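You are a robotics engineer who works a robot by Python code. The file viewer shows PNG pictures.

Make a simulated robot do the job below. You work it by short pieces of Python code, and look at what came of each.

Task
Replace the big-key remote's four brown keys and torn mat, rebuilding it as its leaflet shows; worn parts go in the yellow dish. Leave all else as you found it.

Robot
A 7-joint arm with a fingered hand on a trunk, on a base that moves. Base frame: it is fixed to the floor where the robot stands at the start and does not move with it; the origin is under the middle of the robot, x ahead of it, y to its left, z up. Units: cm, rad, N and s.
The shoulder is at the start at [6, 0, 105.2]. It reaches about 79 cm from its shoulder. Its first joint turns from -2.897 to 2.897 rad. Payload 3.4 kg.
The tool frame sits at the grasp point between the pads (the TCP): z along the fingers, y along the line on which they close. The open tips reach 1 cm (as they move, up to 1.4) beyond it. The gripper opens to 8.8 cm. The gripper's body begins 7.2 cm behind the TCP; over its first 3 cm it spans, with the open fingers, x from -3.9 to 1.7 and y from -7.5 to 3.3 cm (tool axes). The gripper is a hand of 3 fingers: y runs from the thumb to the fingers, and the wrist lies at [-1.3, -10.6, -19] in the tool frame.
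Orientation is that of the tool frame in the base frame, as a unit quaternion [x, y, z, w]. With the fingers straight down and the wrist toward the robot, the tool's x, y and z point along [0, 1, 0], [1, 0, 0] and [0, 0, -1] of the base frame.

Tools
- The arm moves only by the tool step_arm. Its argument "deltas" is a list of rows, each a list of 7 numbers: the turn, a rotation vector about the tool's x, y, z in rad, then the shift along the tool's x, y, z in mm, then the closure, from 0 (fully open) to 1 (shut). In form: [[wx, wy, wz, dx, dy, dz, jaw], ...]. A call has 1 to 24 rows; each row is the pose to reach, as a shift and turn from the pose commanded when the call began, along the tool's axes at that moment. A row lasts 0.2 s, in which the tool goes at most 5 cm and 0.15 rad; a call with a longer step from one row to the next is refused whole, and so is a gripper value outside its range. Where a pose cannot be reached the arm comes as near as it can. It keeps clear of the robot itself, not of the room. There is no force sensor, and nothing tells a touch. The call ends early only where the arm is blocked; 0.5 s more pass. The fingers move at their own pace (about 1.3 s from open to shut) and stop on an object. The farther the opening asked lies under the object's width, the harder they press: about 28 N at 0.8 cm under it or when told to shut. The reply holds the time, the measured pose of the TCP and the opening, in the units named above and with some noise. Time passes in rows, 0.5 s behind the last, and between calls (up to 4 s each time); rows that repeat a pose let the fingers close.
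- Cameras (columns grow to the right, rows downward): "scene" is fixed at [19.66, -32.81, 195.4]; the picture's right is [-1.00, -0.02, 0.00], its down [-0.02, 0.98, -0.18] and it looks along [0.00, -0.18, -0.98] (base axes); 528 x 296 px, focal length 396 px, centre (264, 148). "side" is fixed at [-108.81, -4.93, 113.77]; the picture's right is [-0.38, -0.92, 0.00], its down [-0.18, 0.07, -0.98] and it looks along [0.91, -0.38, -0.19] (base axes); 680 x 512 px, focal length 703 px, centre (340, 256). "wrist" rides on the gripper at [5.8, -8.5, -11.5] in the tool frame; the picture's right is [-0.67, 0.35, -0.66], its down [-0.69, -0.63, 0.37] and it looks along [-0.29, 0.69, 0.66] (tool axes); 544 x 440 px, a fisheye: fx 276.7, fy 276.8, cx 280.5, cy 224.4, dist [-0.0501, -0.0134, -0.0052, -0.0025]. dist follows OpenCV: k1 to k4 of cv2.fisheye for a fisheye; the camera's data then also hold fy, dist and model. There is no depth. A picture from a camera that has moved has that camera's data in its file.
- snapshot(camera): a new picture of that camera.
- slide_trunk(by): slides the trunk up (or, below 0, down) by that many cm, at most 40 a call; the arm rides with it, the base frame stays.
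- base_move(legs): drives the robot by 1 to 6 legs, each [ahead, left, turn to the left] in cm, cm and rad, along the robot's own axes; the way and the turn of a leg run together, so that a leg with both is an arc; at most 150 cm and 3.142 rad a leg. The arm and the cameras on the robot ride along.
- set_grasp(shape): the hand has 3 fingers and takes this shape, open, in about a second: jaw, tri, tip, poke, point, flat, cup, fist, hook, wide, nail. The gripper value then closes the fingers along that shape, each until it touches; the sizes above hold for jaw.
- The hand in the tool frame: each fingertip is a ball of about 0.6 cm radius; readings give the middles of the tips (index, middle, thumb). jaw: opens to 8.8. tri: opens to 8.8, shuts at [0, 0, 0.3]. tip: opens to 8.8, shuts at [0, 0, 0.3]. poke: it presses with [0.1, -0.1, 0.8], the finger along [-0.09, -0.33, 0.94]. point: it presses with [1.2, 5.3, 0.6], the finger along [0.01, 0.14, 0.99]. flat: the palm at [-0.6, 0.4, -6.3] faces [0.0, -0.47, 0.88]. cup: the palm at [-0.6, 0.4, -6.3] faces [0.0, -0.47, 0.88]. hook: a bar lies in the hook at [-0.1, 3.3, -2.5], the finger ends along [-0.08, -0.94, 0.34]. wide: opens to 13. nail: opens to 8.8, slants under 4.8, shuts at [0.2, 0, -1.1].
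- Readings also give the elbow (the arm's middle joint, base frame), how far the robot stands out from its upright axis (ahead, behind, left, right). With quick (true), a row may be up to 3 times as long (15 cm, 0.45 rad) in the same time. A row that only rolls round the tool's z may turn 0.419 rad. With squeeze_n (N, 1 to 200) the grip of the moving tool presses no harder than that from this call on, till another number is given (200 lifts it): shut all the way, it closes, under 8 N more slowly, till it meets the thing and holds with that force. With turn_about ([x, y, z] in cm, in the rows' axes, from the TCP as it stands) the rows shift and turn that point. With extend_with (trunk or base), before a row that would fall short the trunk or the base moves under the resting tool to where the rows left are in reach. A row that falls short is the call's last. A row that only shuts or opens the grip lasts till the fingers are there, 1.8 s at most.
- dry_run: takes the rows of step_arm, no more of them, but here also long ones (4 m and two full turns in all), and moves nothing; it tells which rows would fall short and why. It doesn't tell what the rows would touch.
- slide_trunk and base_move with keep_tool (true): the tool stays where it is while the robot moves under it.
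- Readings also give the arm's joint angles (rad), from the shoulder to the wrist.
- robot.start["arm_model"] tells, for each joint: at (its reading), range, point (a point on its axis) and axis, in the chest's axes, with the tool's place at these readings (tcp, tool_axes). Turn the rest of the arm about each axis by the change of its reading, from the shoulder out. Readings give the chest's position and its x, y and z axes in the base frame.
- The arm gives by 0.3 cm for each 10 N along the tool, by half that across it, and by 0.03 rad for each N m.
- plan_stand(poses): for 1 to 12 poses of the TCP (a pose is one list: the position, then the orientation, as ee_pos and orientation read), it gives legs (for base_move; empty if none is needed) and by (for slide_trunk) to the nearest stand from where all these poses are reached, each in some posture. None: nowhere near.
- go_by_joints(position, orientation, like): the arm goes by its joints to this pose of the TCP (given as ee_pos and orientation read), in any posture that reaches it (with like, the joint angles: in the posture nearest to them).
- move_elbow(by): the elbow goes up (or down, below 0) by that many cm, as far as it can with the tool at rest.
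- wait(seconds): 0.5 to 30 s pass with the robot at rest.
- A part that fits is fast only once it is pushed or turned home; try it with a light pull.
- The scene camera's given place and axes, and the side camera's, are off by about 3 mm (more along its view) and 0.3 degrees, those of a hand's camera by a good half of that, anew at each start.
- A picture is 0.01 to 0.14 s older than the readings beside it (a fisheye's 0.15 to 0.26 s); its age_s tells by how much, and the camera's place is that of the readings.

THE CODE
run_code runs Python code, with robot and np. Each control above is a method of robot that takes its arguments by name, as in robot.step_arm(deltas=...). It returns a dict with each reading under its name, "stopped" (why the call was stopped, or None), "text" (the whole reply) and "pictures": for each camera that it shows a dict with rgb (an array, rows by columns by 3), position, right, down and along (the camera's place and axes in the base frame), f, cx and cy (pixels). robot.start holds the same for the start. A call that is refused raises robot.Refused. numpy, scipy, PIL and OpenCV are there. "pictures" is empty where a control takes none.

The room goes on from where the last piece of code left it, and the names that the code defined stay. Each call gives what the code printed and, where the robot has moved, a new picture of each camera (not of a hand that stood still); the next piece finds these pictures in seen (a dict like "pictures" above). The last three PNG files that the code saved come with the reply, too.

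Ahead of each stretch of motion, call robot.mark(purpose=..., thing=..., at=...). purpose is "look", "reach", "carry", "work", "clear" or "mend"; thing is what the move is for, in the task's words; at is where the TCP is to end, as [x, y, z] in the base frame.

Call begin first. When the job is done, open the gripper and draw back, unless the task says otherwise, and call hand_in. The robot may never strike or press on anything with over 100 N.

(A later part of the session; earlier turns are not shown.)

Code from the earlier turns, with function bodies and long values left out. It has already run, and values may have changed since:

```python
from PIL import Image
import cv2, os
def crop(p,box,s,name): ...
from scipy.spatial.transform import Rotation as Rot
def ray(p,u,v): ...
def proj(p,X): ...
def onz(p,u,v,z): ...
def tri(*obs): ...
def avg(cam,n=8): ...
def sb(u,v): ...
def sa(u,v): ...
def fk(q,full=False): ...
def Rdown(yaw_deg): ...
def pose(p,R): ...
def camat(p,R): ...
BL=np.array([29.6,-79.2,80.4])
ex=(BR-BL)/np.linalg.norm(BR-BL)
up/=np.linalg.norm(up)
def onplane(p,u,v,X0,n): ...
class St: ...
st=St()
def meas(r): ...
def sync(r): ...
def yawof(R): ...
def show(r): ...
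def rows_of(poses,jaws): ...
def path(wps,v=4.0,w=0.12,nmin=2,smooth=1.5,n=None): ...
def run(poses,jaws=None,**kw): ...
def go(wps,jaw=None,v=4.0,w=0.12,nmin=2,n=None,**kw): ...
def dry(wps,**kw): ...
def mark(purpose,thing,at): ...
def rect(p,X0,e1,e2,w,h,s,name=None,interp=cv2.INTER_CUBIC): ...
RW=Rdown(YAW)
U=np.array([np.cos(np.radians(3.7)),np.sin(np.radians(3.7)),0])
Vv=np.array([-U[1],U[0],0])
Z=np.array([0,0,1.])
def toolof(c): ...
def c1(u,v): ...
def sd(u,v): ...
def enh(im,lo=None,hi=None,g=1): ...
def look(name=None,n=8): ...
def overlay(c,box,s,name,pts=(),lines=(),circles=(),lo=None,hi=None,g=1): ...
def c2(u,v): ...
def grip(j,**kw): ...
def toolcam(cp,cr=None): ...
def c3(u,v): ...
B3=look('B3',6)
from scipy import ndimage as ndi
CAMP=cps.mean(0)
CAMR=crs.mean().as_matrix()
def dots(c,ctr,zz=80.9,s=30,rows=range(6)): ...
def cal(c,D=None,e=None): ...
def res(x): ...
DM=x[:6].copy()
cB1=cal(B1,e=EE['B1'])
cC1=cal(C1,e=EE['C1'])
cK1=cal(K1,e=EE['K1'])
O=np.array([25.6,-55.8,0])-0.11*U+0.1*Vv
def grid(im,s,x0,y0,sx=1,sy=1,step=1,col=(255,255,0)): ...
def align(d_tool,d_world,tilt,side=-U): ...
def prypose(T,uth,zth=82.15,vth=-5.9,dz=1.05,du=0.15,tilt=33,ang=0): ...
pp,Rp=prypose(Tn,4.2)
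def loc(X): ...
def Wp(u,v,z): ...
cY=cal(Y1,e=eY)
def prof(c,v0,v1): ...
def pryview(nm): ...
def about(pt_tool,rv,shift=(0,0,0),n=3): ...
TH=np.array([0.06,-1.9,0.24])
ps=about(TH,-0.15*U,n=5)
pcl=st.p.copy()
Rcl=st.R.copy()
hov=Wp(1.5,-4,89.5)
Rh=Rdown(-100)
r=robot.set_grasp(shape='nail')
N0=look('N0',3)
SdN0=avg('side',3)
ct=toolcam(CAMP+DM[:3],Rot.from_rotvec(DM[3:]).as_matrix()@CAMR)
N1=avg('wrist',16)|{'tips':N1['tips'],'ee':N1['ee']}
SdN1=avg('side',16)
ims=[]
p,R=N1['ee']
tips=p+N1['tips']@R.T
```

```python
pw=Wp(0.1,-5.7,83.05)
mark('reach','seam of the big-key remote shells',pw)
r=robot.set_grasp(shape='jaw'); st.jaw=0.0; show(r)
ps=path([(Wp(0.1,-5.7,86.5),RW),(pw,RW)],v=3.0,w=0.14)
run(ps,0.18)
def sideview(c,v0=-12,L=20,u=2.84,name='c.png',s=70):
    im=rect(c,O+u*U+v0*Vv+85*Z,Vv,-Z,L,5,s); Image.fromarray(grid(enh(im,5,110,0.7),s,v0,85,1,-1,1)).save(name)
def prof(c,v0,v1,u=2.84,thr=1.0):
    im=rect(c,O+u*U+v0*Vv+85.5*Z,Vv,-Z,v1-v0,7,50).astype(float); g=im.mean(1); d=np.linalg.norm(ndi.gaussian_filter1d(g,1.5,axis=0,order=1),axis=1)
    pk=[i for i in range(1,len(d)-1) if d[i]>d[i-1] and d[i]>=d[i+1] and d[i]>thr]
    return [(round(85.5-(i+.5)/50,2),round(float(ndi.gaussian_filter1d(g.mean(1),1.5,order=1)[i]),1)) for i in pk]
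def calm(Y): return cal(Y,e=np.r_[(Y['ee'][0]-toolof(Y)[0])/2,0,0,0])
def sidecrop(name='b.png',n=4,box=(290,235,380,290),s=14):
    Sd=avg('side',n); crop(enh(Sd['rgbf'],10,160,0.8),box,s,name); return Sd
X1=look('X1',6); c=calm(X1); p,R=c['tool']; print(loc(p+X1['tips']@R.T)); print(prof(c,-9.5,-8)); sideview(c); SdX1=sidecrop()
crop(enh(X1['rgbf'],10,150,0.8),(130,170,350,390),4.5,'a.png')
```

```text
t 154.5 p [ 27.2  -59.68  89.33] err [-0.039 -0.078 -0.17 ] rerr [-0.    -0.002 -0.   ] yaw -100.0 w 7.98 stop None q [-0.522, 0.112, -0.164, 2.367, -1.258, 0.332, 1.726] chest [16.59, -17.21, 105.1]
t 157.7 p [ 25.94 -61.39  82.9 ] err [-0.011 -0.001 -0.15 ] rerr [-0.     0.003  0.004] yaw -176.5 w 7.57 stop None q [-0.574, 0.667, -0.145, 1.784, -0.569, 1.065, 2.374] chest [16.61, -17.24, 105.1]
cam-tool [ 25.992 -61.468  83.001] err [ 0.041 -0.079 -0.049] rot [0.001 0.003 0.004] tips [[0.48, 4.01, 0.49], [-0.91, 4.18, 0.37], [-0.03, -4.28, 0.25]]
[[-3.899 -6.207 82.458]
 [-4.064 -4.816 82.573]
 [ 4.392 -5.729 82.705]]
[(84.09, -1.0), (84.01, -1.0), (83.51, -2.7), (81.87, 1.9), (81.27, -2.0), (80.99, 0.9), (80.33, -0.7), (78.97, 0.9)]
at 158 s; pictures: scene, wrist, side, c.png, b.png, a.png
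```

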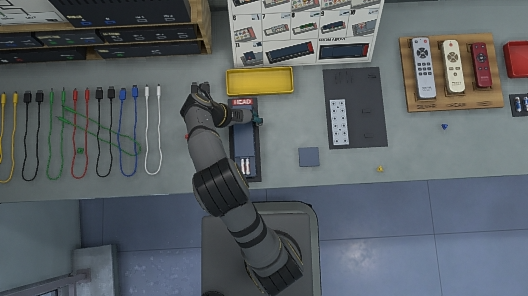

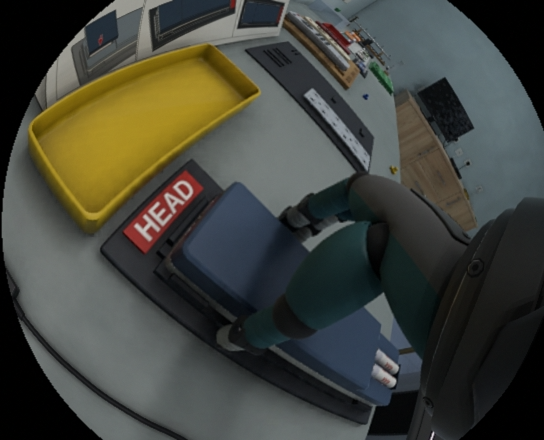

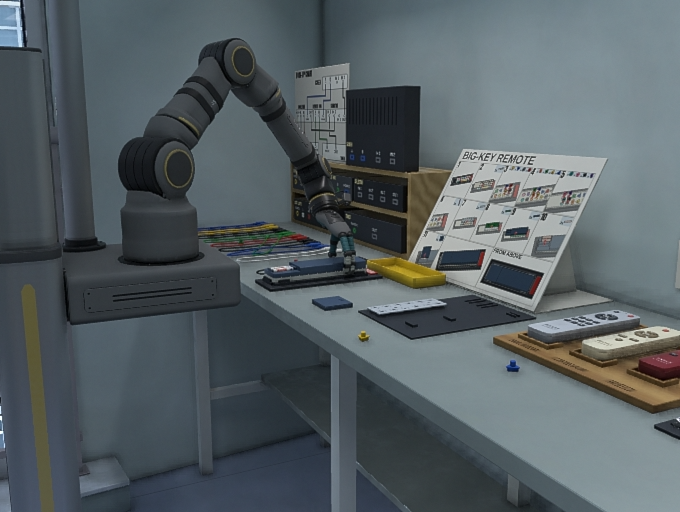

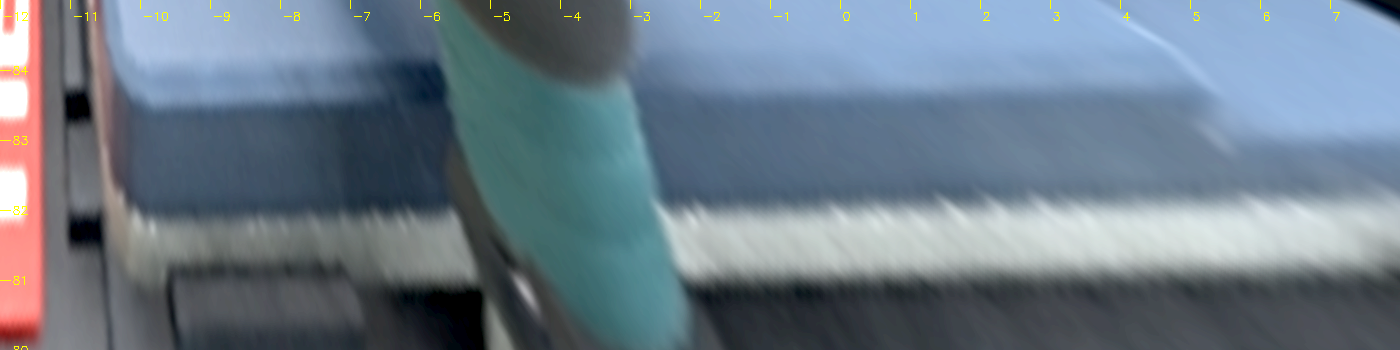

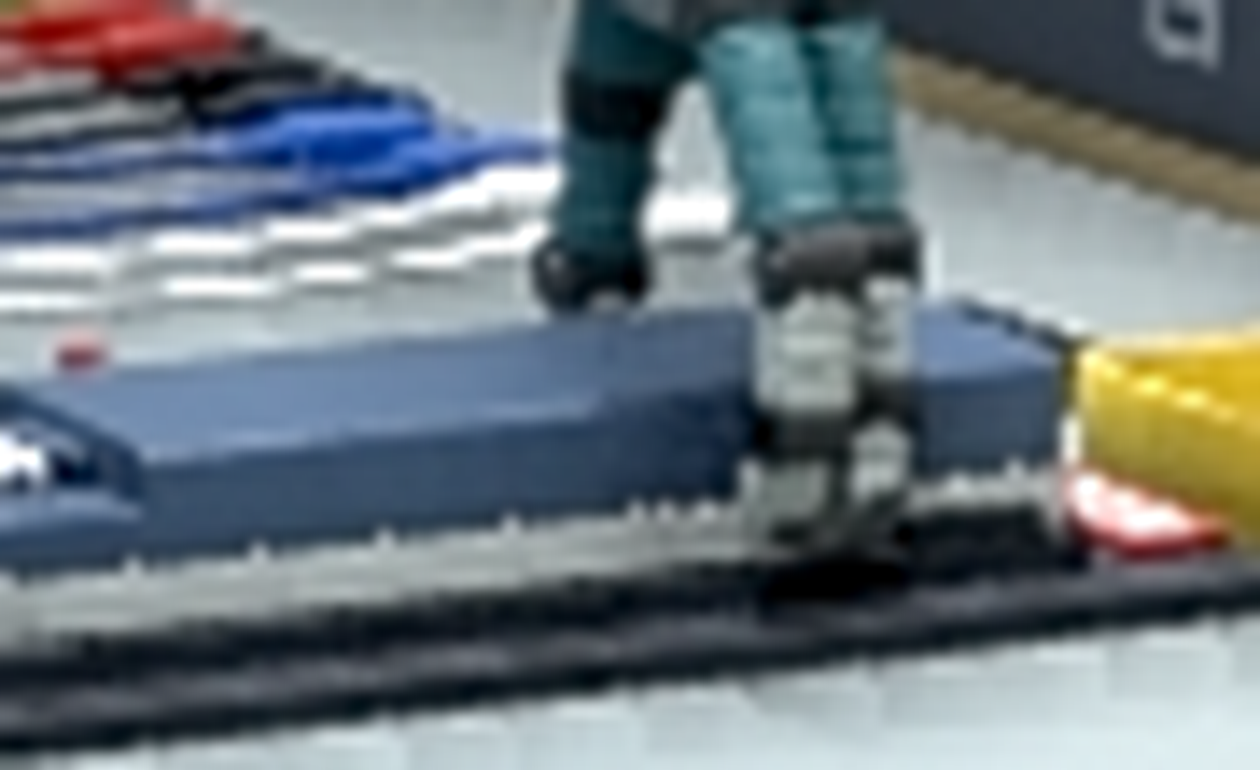

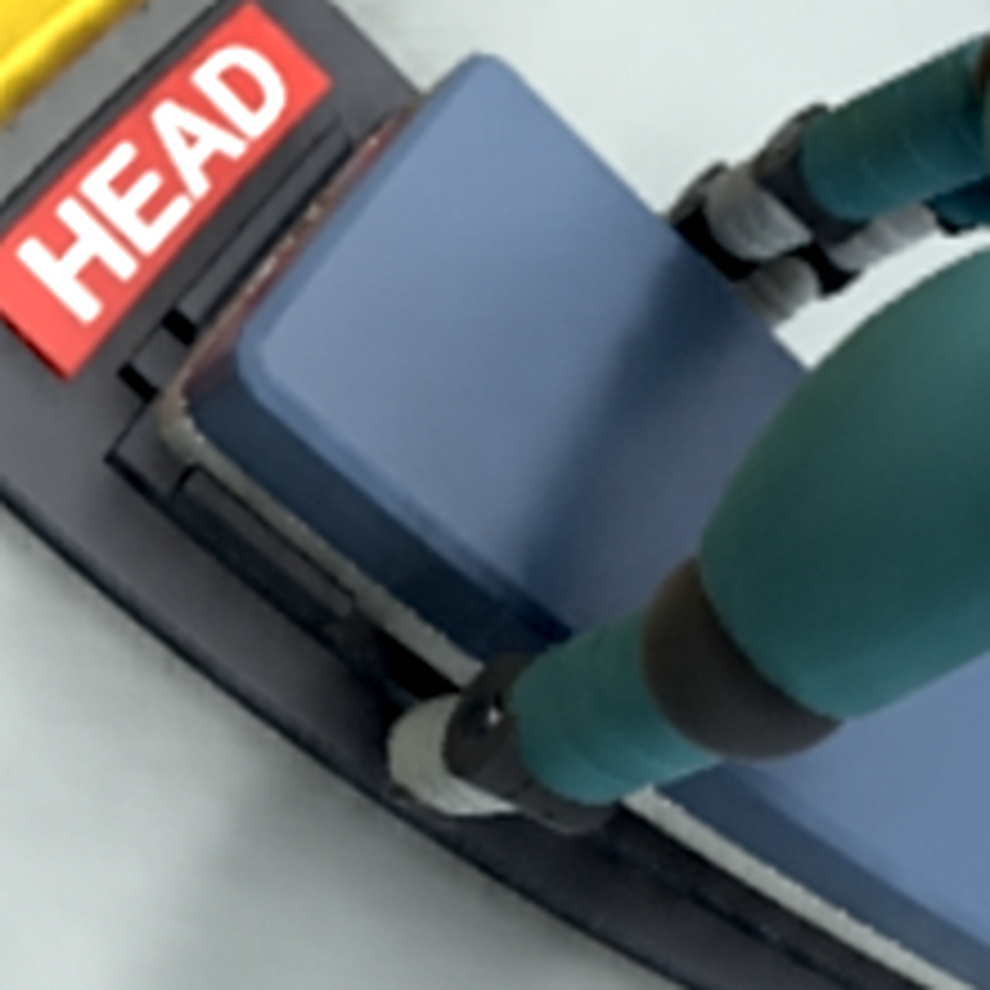

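```python
def edgerays(c,v0,v1,u0=-5,u1=6,z=83.0,thr=0.8):
    im=rect(c,O+u0*U+v0*Vv+z*Z,U,Vv,u1-u0,v1-v0,50).astype(float); g=im.mean(0); d=np.linalg.norm(ndi.gaussian_filter1d(g,1.5,axis=0,order=1),axis=1); s=ndi.gaussian_filter1d(g.mean(1),1.5,order=1)
    return [(round(u0+(i+.5)/50,2),round(float(s[i]),1)) for i in range(1,len(d)-1) if d[i]>d[i-1] and d[i]>=d[i+1] and d[i]>thr]
for nm,c,v in (('K1',cK1,(-9.3,-8)),('K1',cK1,(-5,-2)),('C1',cC1,(-5,-2)),('X1',calm(X1),(-9.5,-8.3)),('B1',cB1,(3,4.5))):
    print(nm,loc(c['position']),edgerays(c,*v))
print('Y1',loc(cY['position']),edgerays(cY,-2.5,0.5,-9,8))
```

```text
K1 [ 8.696 -3.428 95.432] [(-3.89, -5.4), (-3.69, 0.4), (2.07, -2.4), (2.39, -4.5), (3.03, -0.7), (3.15, 4.3), (3.27, -1.9), (3.41, -3.7), (3.53, 2.2), (3.75, -2.5), (4.01, -1.1), (4.15, 3.3), (4.39, 0.6), (4.91, 0.8), (5.11, -3.8), (5.25, 9.7), (5.47, 2.3), (5.93, 0.6)]
K1 [ 8.696 -3.428 95.432] [(-3.89, -5.7), (-3.69, 0.5), (2.07, -3.1), (2.39, -3.5), (3.01, -0.7), (3.15, 7.9), (3.31, -1.1), (3.51, -7.5), (3.65, 0.7), (3.97, -3.0), (4.15, 3.4), (4.37, 0.5), (4.87, 0.8), (5.11, -3.3), (5.25, 9.4), (5.47, 1.8)]
C1 [ 8.76   1.735 99.562] [(-3.63, -5.0), (-3.43, 0.5), (2.25, -3.1), (2.53, -3.1), (2.97, -0.7), (3.13, 6.8), (3.41, -6.8), (3.57, 0.7), (3.89, -3.0), (4.05, 3.3), (4.77, 0.6), (5.01, -3.1), (5.15, 8.2), (5.39, 1.7), (5.91, 0.6)]
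X1 [  8.656 -11.447  94.74 ] [(-3.75, -5.7), (-3.53, 0.5), (2.27, -1.9), (2.59, -4.5), (3.23, -0.7), (3.35, 3.7), (3.59, -3.9), (3.69, 1.8), (3.91, -1.9), (4.19, -0.7), (4.33, 2.6), (4.59, 0.6), (4.97, 0.5), (5.07, 0.7), (5.27, -3.2), (5.41, 9.3), (5.65, 1.7)]
B1 [ 0.2    4.39  97.879] [(-4.13, -0.8), (-3.89, -10.6), (-3.77, 2.2), (-3.13, 3.6), (-2.95, 4.6), (2.85, -4.2), (3.09, -4.2), (3.27, 0.5), (3.57, 0.5), (3.75, -1.8), (3.89, 7.6), (4.41, -3.7)]
Y1 [13.593  4.121 87.375] [(-0.81, -0.5), (0.17, -1.7), (4.27, -0.7), (4.47, 5.7), (5.39, -0.6), (5.75, -4.4), (6.09, 0.5), (6.23, -1.3), (6.81, 1.7), (7.45, 0.9), (7.59, -1.6), (7.69, -1.4)]
at 158 s; pictures: none, as the robot has not moved
```

```python
mark('work','seam of the big-key remote shells',pw+[0,0,0.35])
grip(1.0,squeeze_n=200)
run([(pw+[0,0,-0.2],RW)]*1+[(pw+[0,0,-0.3],RW)]*5,1.0); print(st.last['fingertips'])
X2=look('X2',1); SdX2=sidecrop('c.png',1)
run([(pw+[0,0,0.1],RW),(pw+[0,0,0.45],RW)],1.0)
X3=look('X3',1); SdX3=sidecrop('b.png',2,(250,235,380,290),10)
crop(np.hstack([enh(X['rgbf'],10,150,0.8)[170:410,130:370] for X in(X2,X3)]),(0,0,480,240),3,'a.png')
```

```text
t 159.4 p [ 25.96 -61.4   82.89] err [ 0.009 -0.011 -0.16 ] rerr [-0.     0.003  0.002] yaw -176.4 w 5.15 stop None q [-0.574, 0.667, -0.145, 1.784, -0.571, 1.063, 2.372] chest [16.62, -17.24, 105.1]
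t 160.7 p [ 25.98 -61.4   82.97] err [ 0.029 -0.011  0.22 ] rerr [-0.     0.006  0.002] yaw -176.4 w 4.63 stop None q [-0.576, 0.668, -0.147, 1.785, -0.571, 1.061, 2.375] chest [16.62, -17.2, 105.11]
[[0.54, 3.08, 0.26], [-1.04, 3.18, 0.33], [-0.06, -3.26, 0.29]]
cam-tool [ 25.982 -61.452  82.961] err [ 0.031 -0.063  0.211] rot [0.001 0.005 0.004] tips [[0.54, 3.08, 0.26], [-1.04, 3.18, 0.33], [-0.06, -3.26, 0.29]]
t 161.7 p [ 25.94 -61.41  83.39] err [-0.011 -0.021 -0.11 ] rerr [-0.002  0.004  0.004] yaw -176.5 w 3.96 stop None q [-0.578, 0.654, -0.145, 1.785, -0.567, 1.075, 2.37] chest [16.6, -17.24, 105.1]
cam-tool [ 25.884 -61.338  83.388] err [-0.067  0.051 -0.112] rot [-0.001  0.003  0.003] tips [[0.58, 2.9, 0.26], [-0.82, 2.81, 0.36], [0.0, -3.03, 0.32]]
at 162 s; pictures: scene, wrist, side, c.png, b.png, a.png
```

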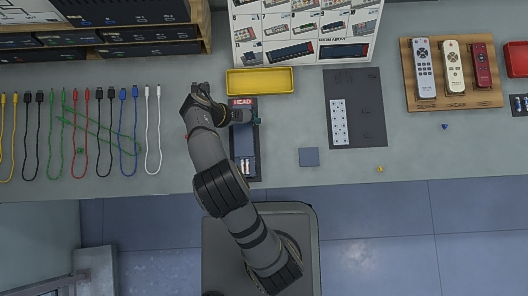

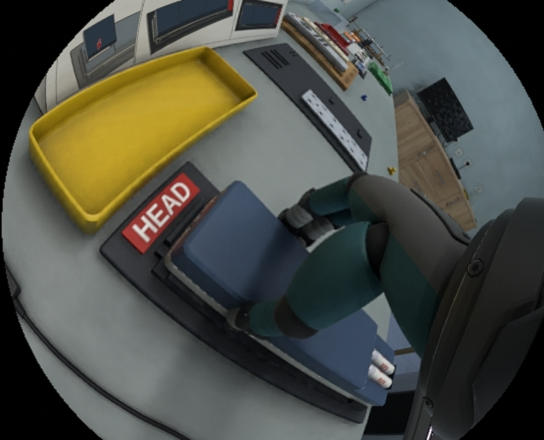

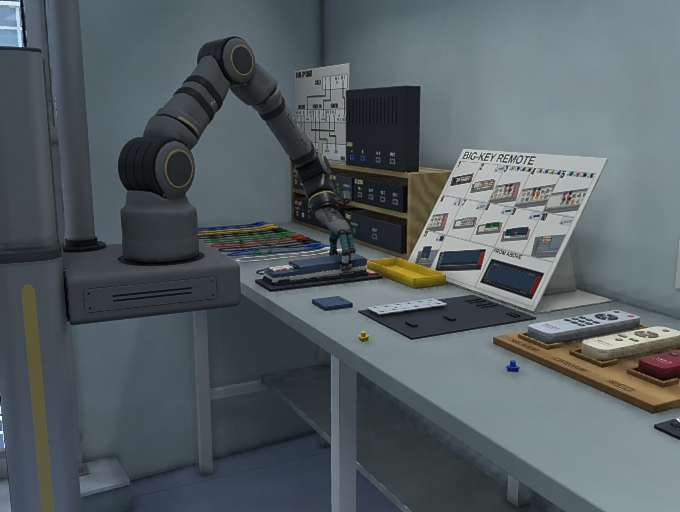

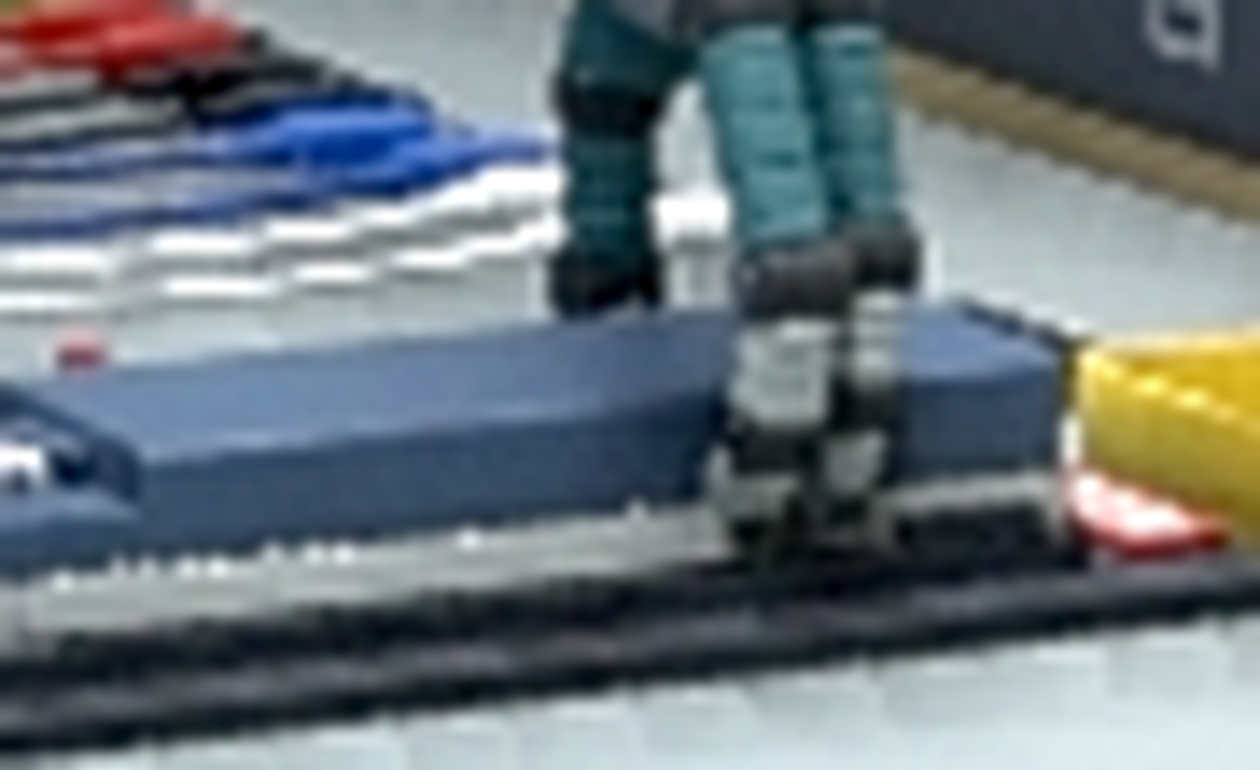

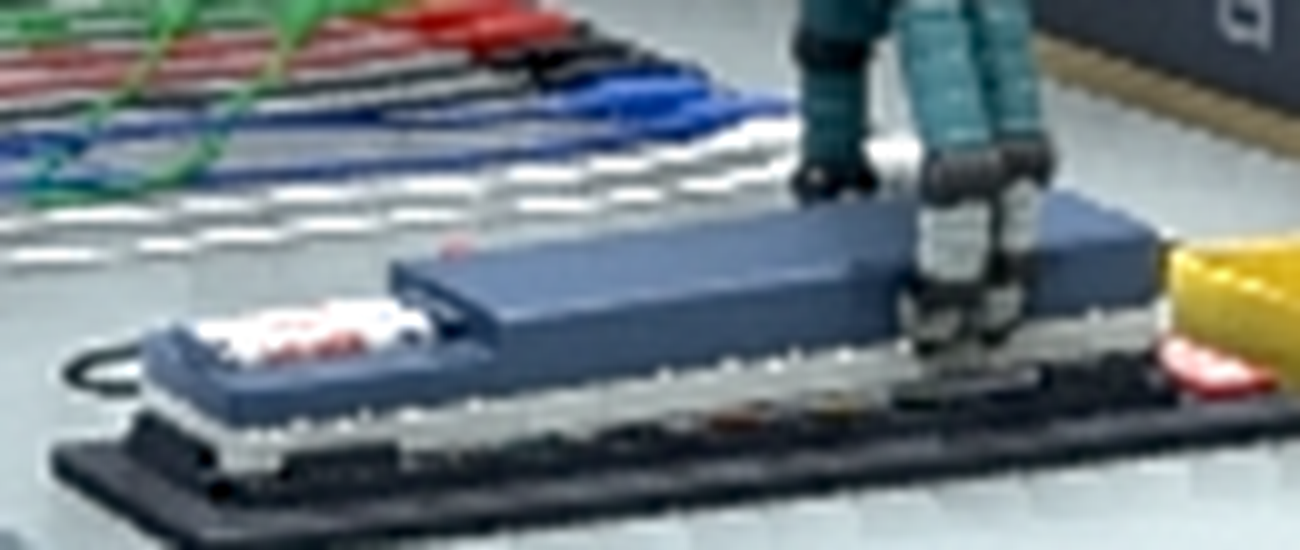

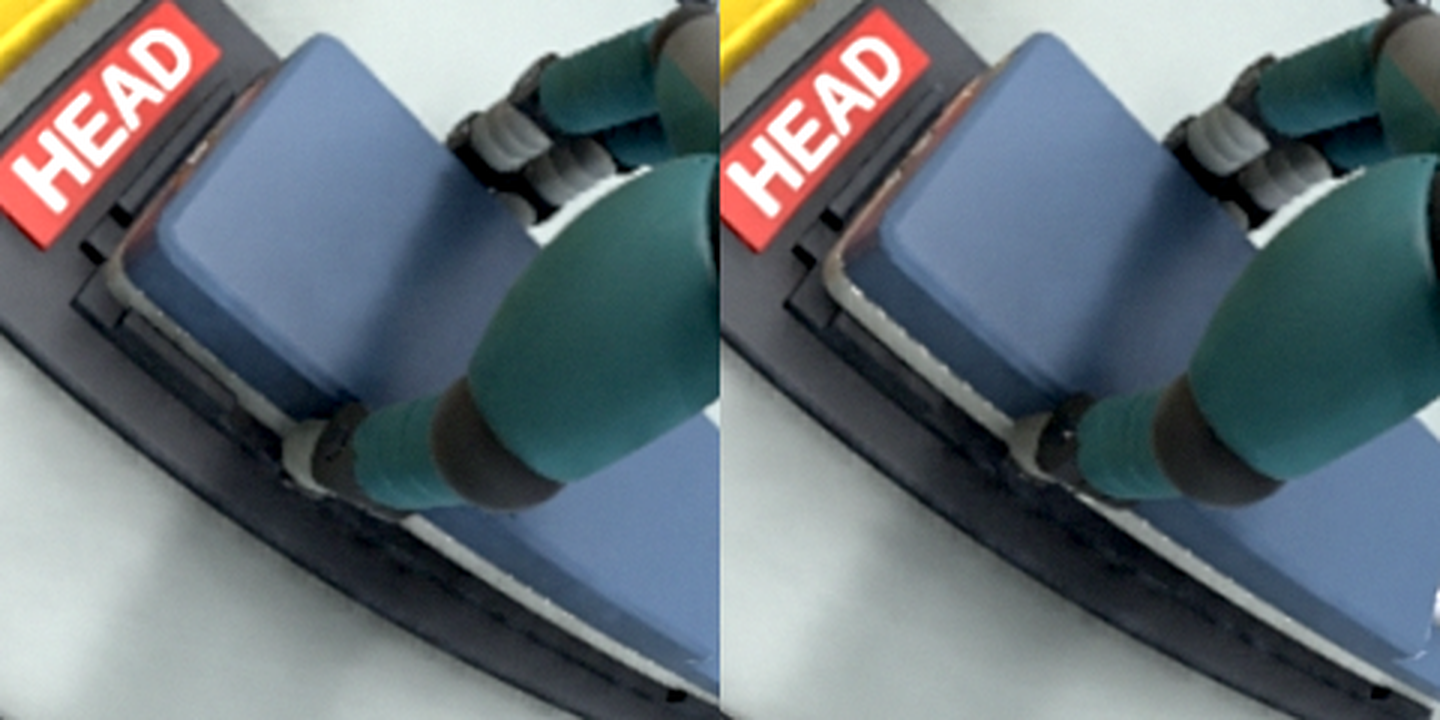

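```python
mark('work','back shell of the big-key remote',pw)
run([(pw+[0,0,0.2],RW),(pw+[0,0,0.0],RW)],1.0); grip(0.22)
pc=Wp(0.08,1.5,83.85)
mark('reach','back shell of the big-key remote',pc)
go([(pw+[0,0,0.6]+1.0*Vv,None),(pc,None)],v=3.0)
grip(0.55,squeeze_n=12)
mark('work','back shell of the big-key remote',pc+[0,0,0.5])
go([(pc+[0,0,0.5],None)],n=2)
X4=look('X4',1); SdX4=sidecrop('b.png',2,(250,235,380,290),10)
crop(enh(X4['rgbf'],10,160),(20,80,370,420),2.6,'a.png')
```

```text
t 163.0 p [ 25.79 -61.31  82.93] err [-0.161  0.079 -0.12 ] rerr [-0.003  0.003  0.004] yaw -176.5 w 3.85 stop None q [-0.578, 0.663, -0.147, 1.785, -0.569, 1.066, 2.372] chest [16.59, -17.23, 105.11]
t 164.2 p [ 25.96 -61.4   82.87] err [ 0.009 -0.011 -0.18 ] rerr [-0.     0.003  0.004] yaw -176.5 w 7.18 stop None q [-0.578, 0.667, -0.147, 1.785, -0.569, 1.065, 2.374] chest [16.62, -17.24, 105.1]
t 165.8 p [ 25.39 -54.09  83.66] err [-0.077  0.115 -0.19 ] rerr [ 0.001 -0.001  0.002] yaw -176.4 w 7.1 stop None q [-0.67, 0.476, -0.143, 2.089, -0.585, 1.012, 2.505] chest [16.61, -17.22, 105.1]
t 167.0 p [ 25.37 -54.11  83.65] err [-0.097  0.095 -0.2  ] rerr [ 0.002 -0.004  0.002] yaw -176.4 w 5.48 stop None q [-0.67, 0.476, -0.143, 2.087, -0.585, 1.012, 2.503] chest [16.61, -17.22, 105.1]
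t 168.3 p [ 25.41 -54.19  84.04] err [-0.057  0.015 -0.31 ] rerr [ 0.002 -0.004  0.002] yaw -176.4 w 5.44 stop None q [-0.672, 0.464, -0.141, 2.089, -0.583, 1.025, 2.499] chest [16.59, -17.24, 105.1]
cam-tool [ 25.389 -54.207  83.991] err [-0.078 -0.002 -0.359] rot [-0.     0.    -0.001] tips [[0.5, 3.25, 0.32], [-0.89, 3.28, 0.26], [-0.01, -3.27, 0.33]]
at 171 s; pictures: scene, wrist, side, b.png, a.png
```

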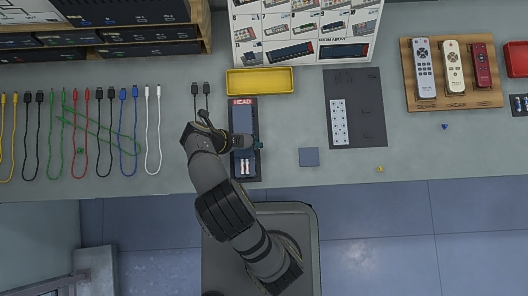

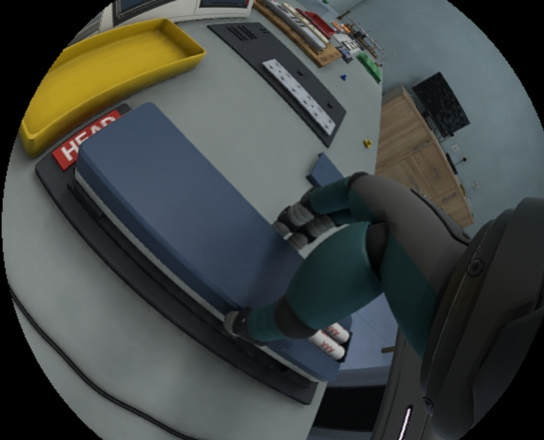

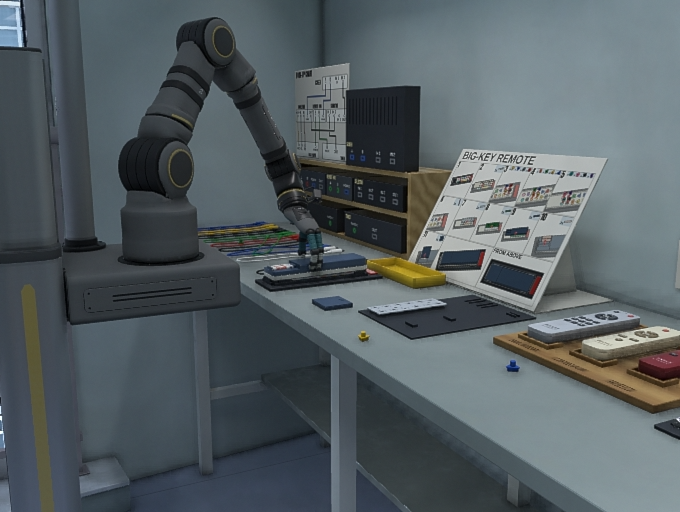

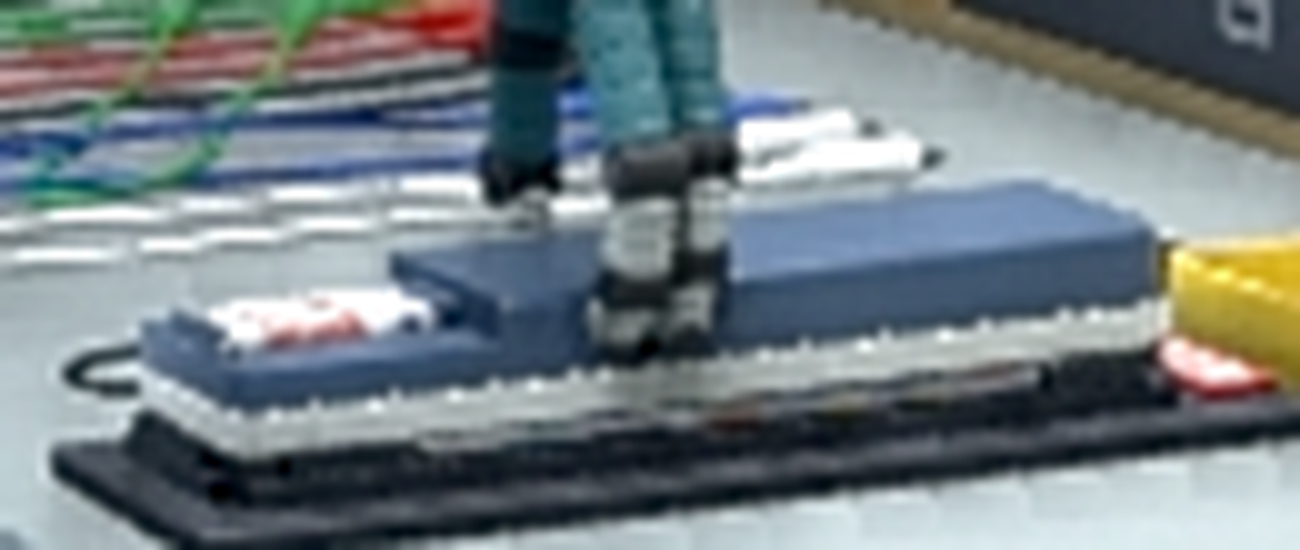

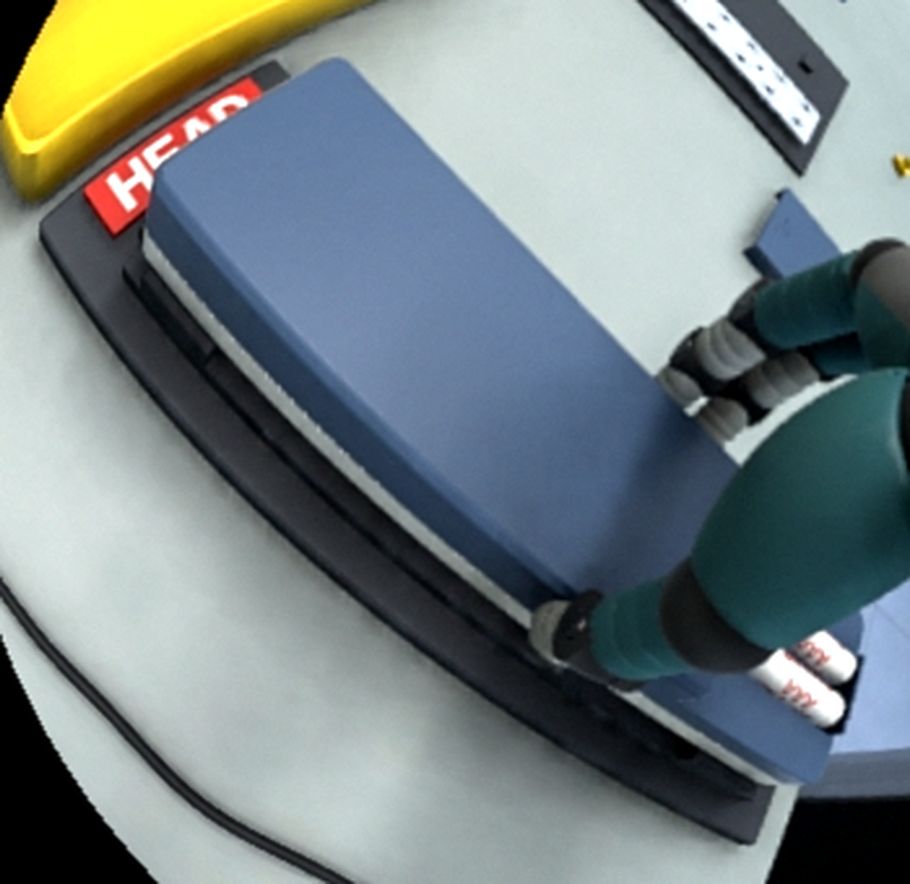

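```python
IDX=np.array([0.5,3.2,0.3]); MID=np.array([-0.9,3.2,0.32]); THB=np.array([0,-3.2,0.3])
def xpose(pdeg,h_idx,v_idx,roll=1.5,uc=0.08):
    R=Rot.from_rotvec(-Vv*np.radians(roll)).as_matrix()@Rot.from_rotvec(U*np.radians(pdeg)).as_matrix()@RW
    X=Wp(uc-3.2,v_idx,82.3+0.19+h_idx); return X-R@IDX,R
for a,h in((15,-0.15),(35,-0.33),(54,-0.45)):
    p,R=xpose(a,h,2.8); print(a,loc(p+np.array([IDX,MID,THB])@R.T)-[0,0,82.49],'cam',p+R@CAMP,'wrist',p+R@[-1.3,-10.6,-19],'body',loc(p+R@[2,0,-7.2]))
dry([xpose(15,-0.15,2.8),xpose(35,-0.33,2.8),xpose(54,-0.45,2.8)])
mark('reach','seam of the big-key remote shells',xpose(15,-0.15,2.8)[0])
go([(pc,None)],n=2); grip(0.2)
go([xpose(15,-0.15,2.8)],n=4)
X5=look('X5',4); c=calm(X5); p,R=c['tool']; print(loc(p+X5['tips']@R.T)); print(loc(c['position']),edgerays(c,-5,-2)); SdX5=sidecrop('b.png',4,(275,235,365,290),14)
```

```text
15 [[-3.12   2.8   -0.15 ]
 [-3.129  4.157  0.193]
 [ 3.274  3.283  0.147]] cam [ 34.092 -60.609  92.784] wrist [ 35.667 -55.506 101.803] body [-0.101 -0.59  89.278]
35 [[-3.12   2.8   -0.33 ]
 [-3.141  3.958  0.456]
 [ 3.27   3.21   0.124]] cam [ 34.374 -63.569  89.173] wrist [ 36.135 -61.828  99.358] body [-0.059 -2.731 87.525]
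54 [[-3.12   2.8   -0.45 ]
 [-3.149  3.639  0.67 ]
 [ 3.267  3.094  0.122]] cam [ 34.58  -65.132  85.037] wrist [ 36.561 -66.772  95.197] body [-0.005 -4.149 85.318]
10 every row is in reach
fingertips at the last pose, as now bent (base frame): [[22.1, -53.0, 82.0], [21.9, -52.2, 83.0], [28.6, -52.4, 82.5]]
t 177.7 p [ 25.48 -54.34  83.66] err [ 0.013 -0.135 -0.19 ] rerr [ 0.002 -0.004 -0.   ] yaw -176.3 w 5.49 stop None q [-0.67, 0.478, -0.143, 2.086, -0.585, 1.014, 2.503] chest [16.6, -17.23, 105.1]
t 179.5 p [ 25.44 -54.36  83.69] err [-0.027 -0.155 -0.16 ] rerr [ 0.002 -0.004  0.002] yaw -176.4 w 7.2 stop None q [-0.67, 0.478, -0.143, 2.084, -0.583, 1.014, 2.503] chest [16.62, -17.22, 105.1]
t 180.8 p [ 25.24 -52.52  82.61] err [-0.105 -0.016 -0.233] rerr [ 0.001  0.    -0.002] yaw -176.2 w 7.25 stop None q [-0.565, 0.572, -0.089, 1.965, -0.44, 1.147, 2.225] chest [16.61, -17.23, 105.1]
cam-tool [ 25.277 -52.413  82.693] err [-0.068  0.092 -0.15 ] rot [ 0.001  0.001 -0.004] tips [[0.51, 4.16, 0.45], [-0.86, 4.02, 0.43], [-0.02, -4.25, 0.26]]
[[-4.157  2.858 81.967]
 [-4.032  4.177 82.344]
 [ 4.239  3.35  82.526]]
[ 8.309 -5.273 92.783] [(-4.05, -5.8), (2.01, -1.8), (2.33, -3.4), (3.11, -0.6), (3.25, 9.4), (3.37, -1.0), (3.65, -7.9), (3.77, 0.6), (4.07, -2.7), (4.27, 3.1), (4.47, 0.5), (4.97, 0.8), (5.19, -3.1), (5.33, 9.4), (5.53, 2.0), (5.91, 0.6)]
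at 181 s; pictures: scene, wrist, side, b.png
```

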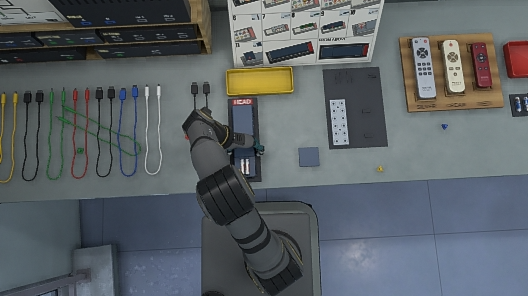

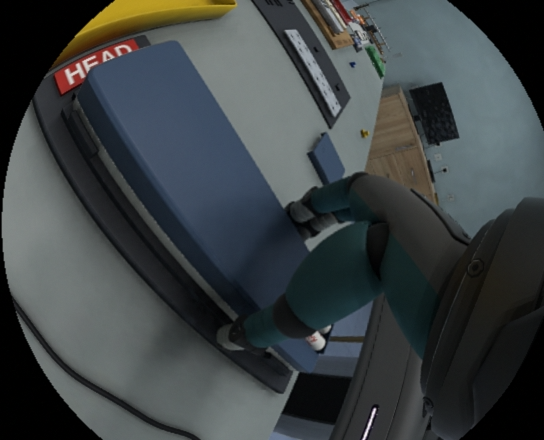

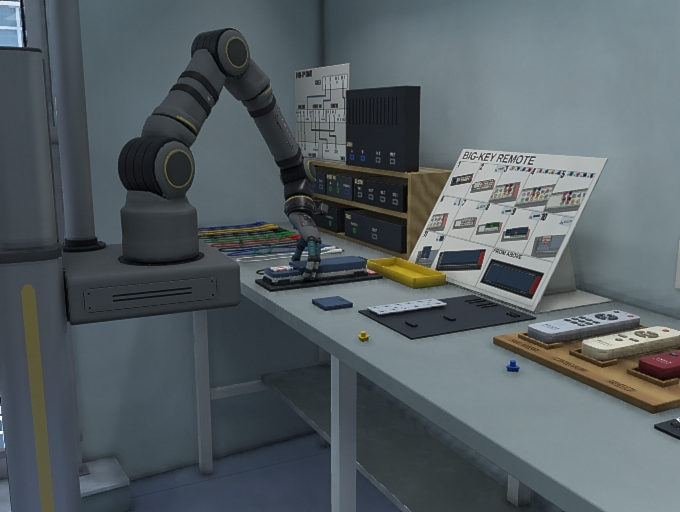

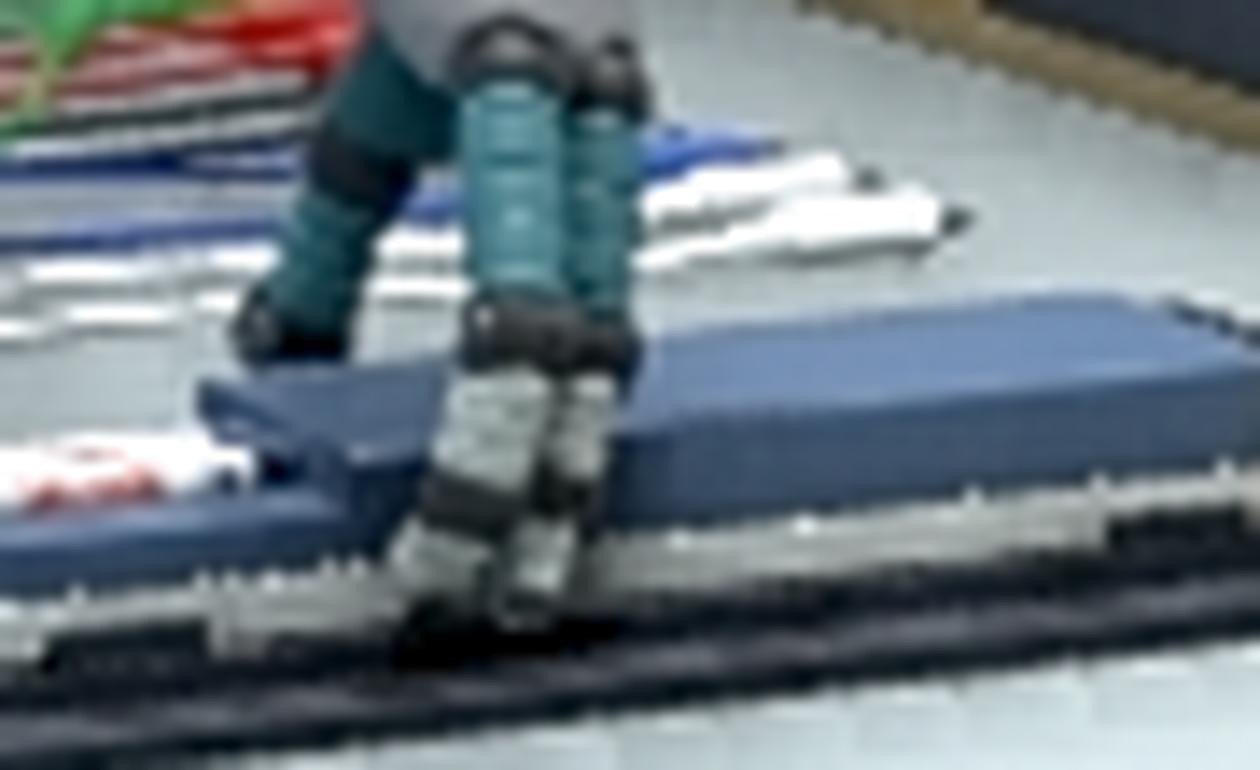

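```python
mark('work','seam of the big-key remote shells',xpose(53,-0.33,2.8)[0])
run([xpose(15,-0.05,2.8)],0.2); grip(1.0,squeeze_n=200); run([(st.p.copy(),st.R)]*8,1.0); print(st.last['fingertips'])
ps=[xpose(a,h,2.9+0.2*k/4) for k,(a,h) in enumerate(((21,-0.1),(29.2,-0.17),(37.4,-0.24),(45.6,-0.3),(53,-0.33)))]
run(ps,1.0)
X6=look('X6',2); c=calm(X6); p,R=c['tool']; print(loc(p+X6['tips']@R.T)); SdX6=sidecrop('b.png',3,(250,235,380,290),10); sideview(c)
```

```text
t 181.3 p [ 25.5  -52.6   82.85] err [ 0.155 -0.096 -0.093] rerr [-0.001  0.001 -0.002] yaw -176.2 w 7.25 stop None q [-0.567, 0.567, -0.087, 1.965, -0.438, 1.15, 2.225] chest [16.61, -17.23, 105.1]
t 182.9 p [ 25.46 -52.51  82.65] err [ 0.115 -0.006 -0.293] rerr [-0.001  0.001 -0.002] yaw -176.2 w 5.33 stop None q [-0.567, 0.571, -0.087, 1.962, -0.438, 1.15, 2.225] chest [16.61, -17.23, 105.1]
t 184.9 p [ 25.45 -52.5   82.63] err [ 0.105  0.004 -0.313] rerr [-0.001  0.001 -0.002] yaw -176.2 w 4.45 stop None q [-0.565, 0.571, -0.087, 1.962, -0.438, 1.15, 2.225] chest [16.61, -17.23, 105.1]
[[0.46, 3.44, 0.38], [-1.06, 3.32, 0.34], [-0.01, -2.89, 0.29]]
t 186.5 p [ 25.29 -52.59  82.82] err [-0.053 -0.042 -0.003] rerr [0.005 0.01  0.002] yaw -176.6 w 3.86 stop None q [-0.405, 1.007, -0.028, 1.389, -0.318, 1.742, 1.705] chest [16.57, -17.22, 105.11]
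cam-tool [ 25.16  -52.569  82.852] err [-0.184 -0.021  0.028] rot [0.004 0.009 0.002] tips [[0.41, 2.79, 0.33], [-0.86, 3.1, 0.35], [-0.09, -2.79, 0.23]]
[[-2.831  3.164 82.235]
 [-3.164  3.955 83.221]
 [ 2.735  3.361 82.843]]
at 186 s; pictures: scene, wrist, side, b.png, c.png
```

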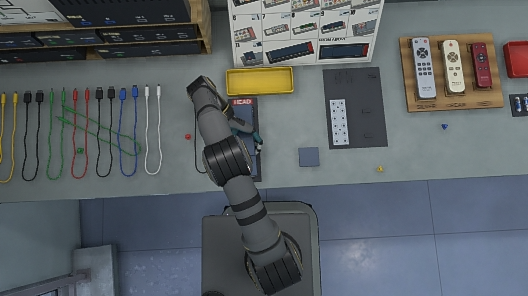

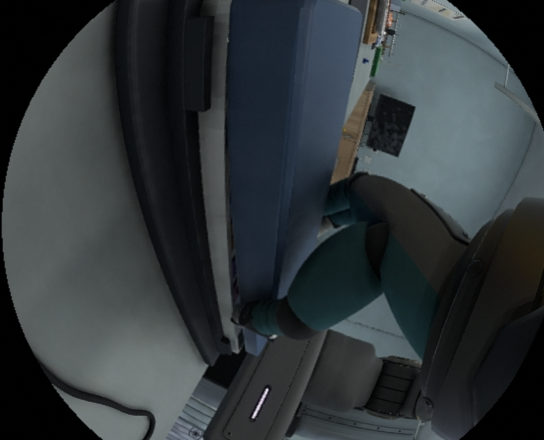

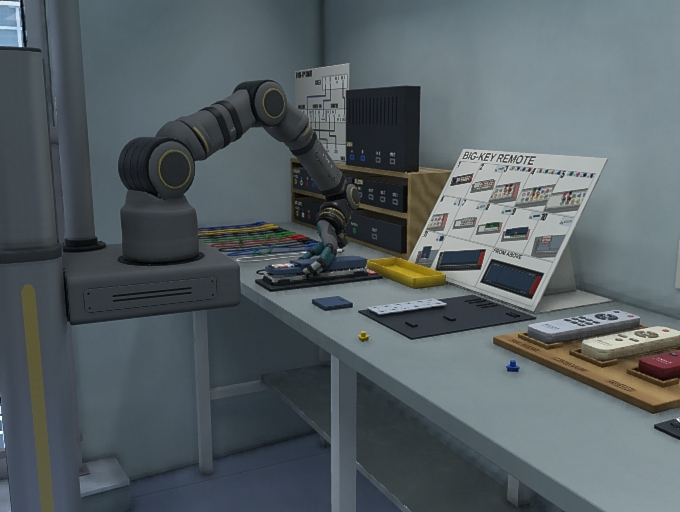

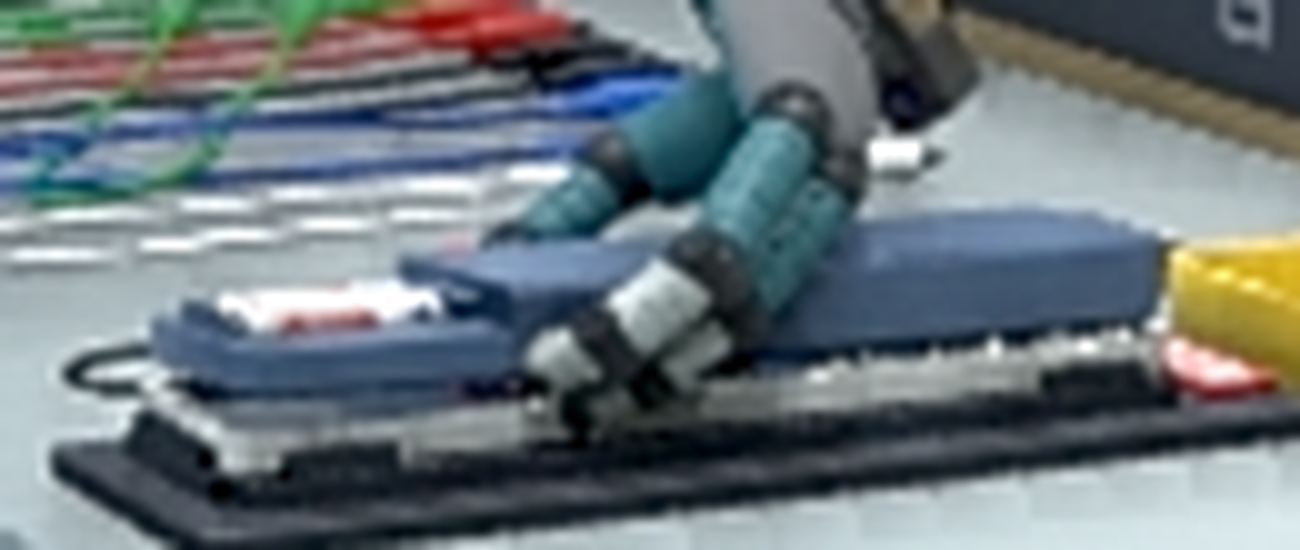

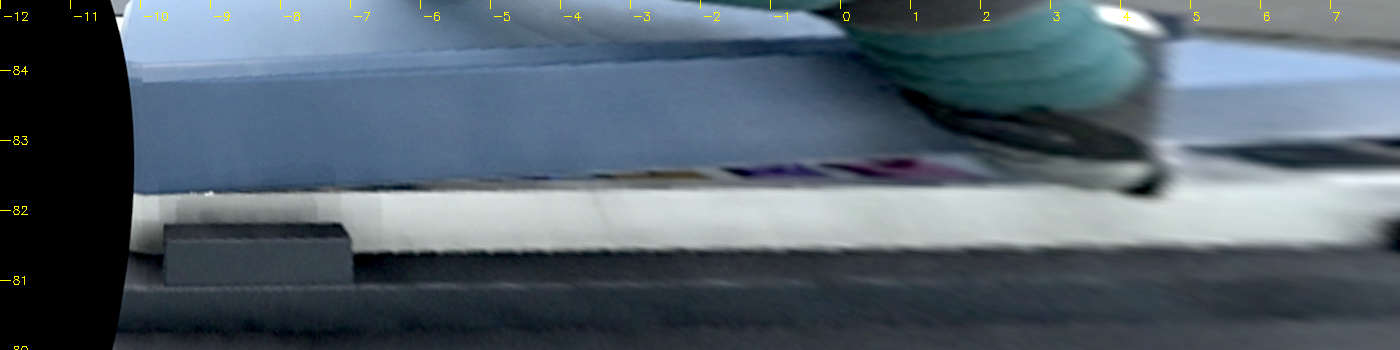

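```python
from PIL import Image
c=look('pried')
Image.fromarray(np.clip(c['rgb'],0,255).astype(np.uint8)).resize((1088,880),Image.LANCZOS).save('a.png')
sidecrop('b.png')
s=avg('scene',8)
Image.fromarray(np.clip(s['rgb'],0,255).astype(np.uint8)).resize((1584,888),Image.LANCZOS).save('c.png')
```

```text
cam-tool [ 25.16  -52.569  82.852] err [-0.184 -0.021  0.028] rot [0.004 0.009 0.002] tips [[0.41, 2.79, 0.33], [-0.86, 3.1, 0.35], [-0.09, -2.79, 0.23]]
at 186 s; pictures: a.png, b.png, c.png
```

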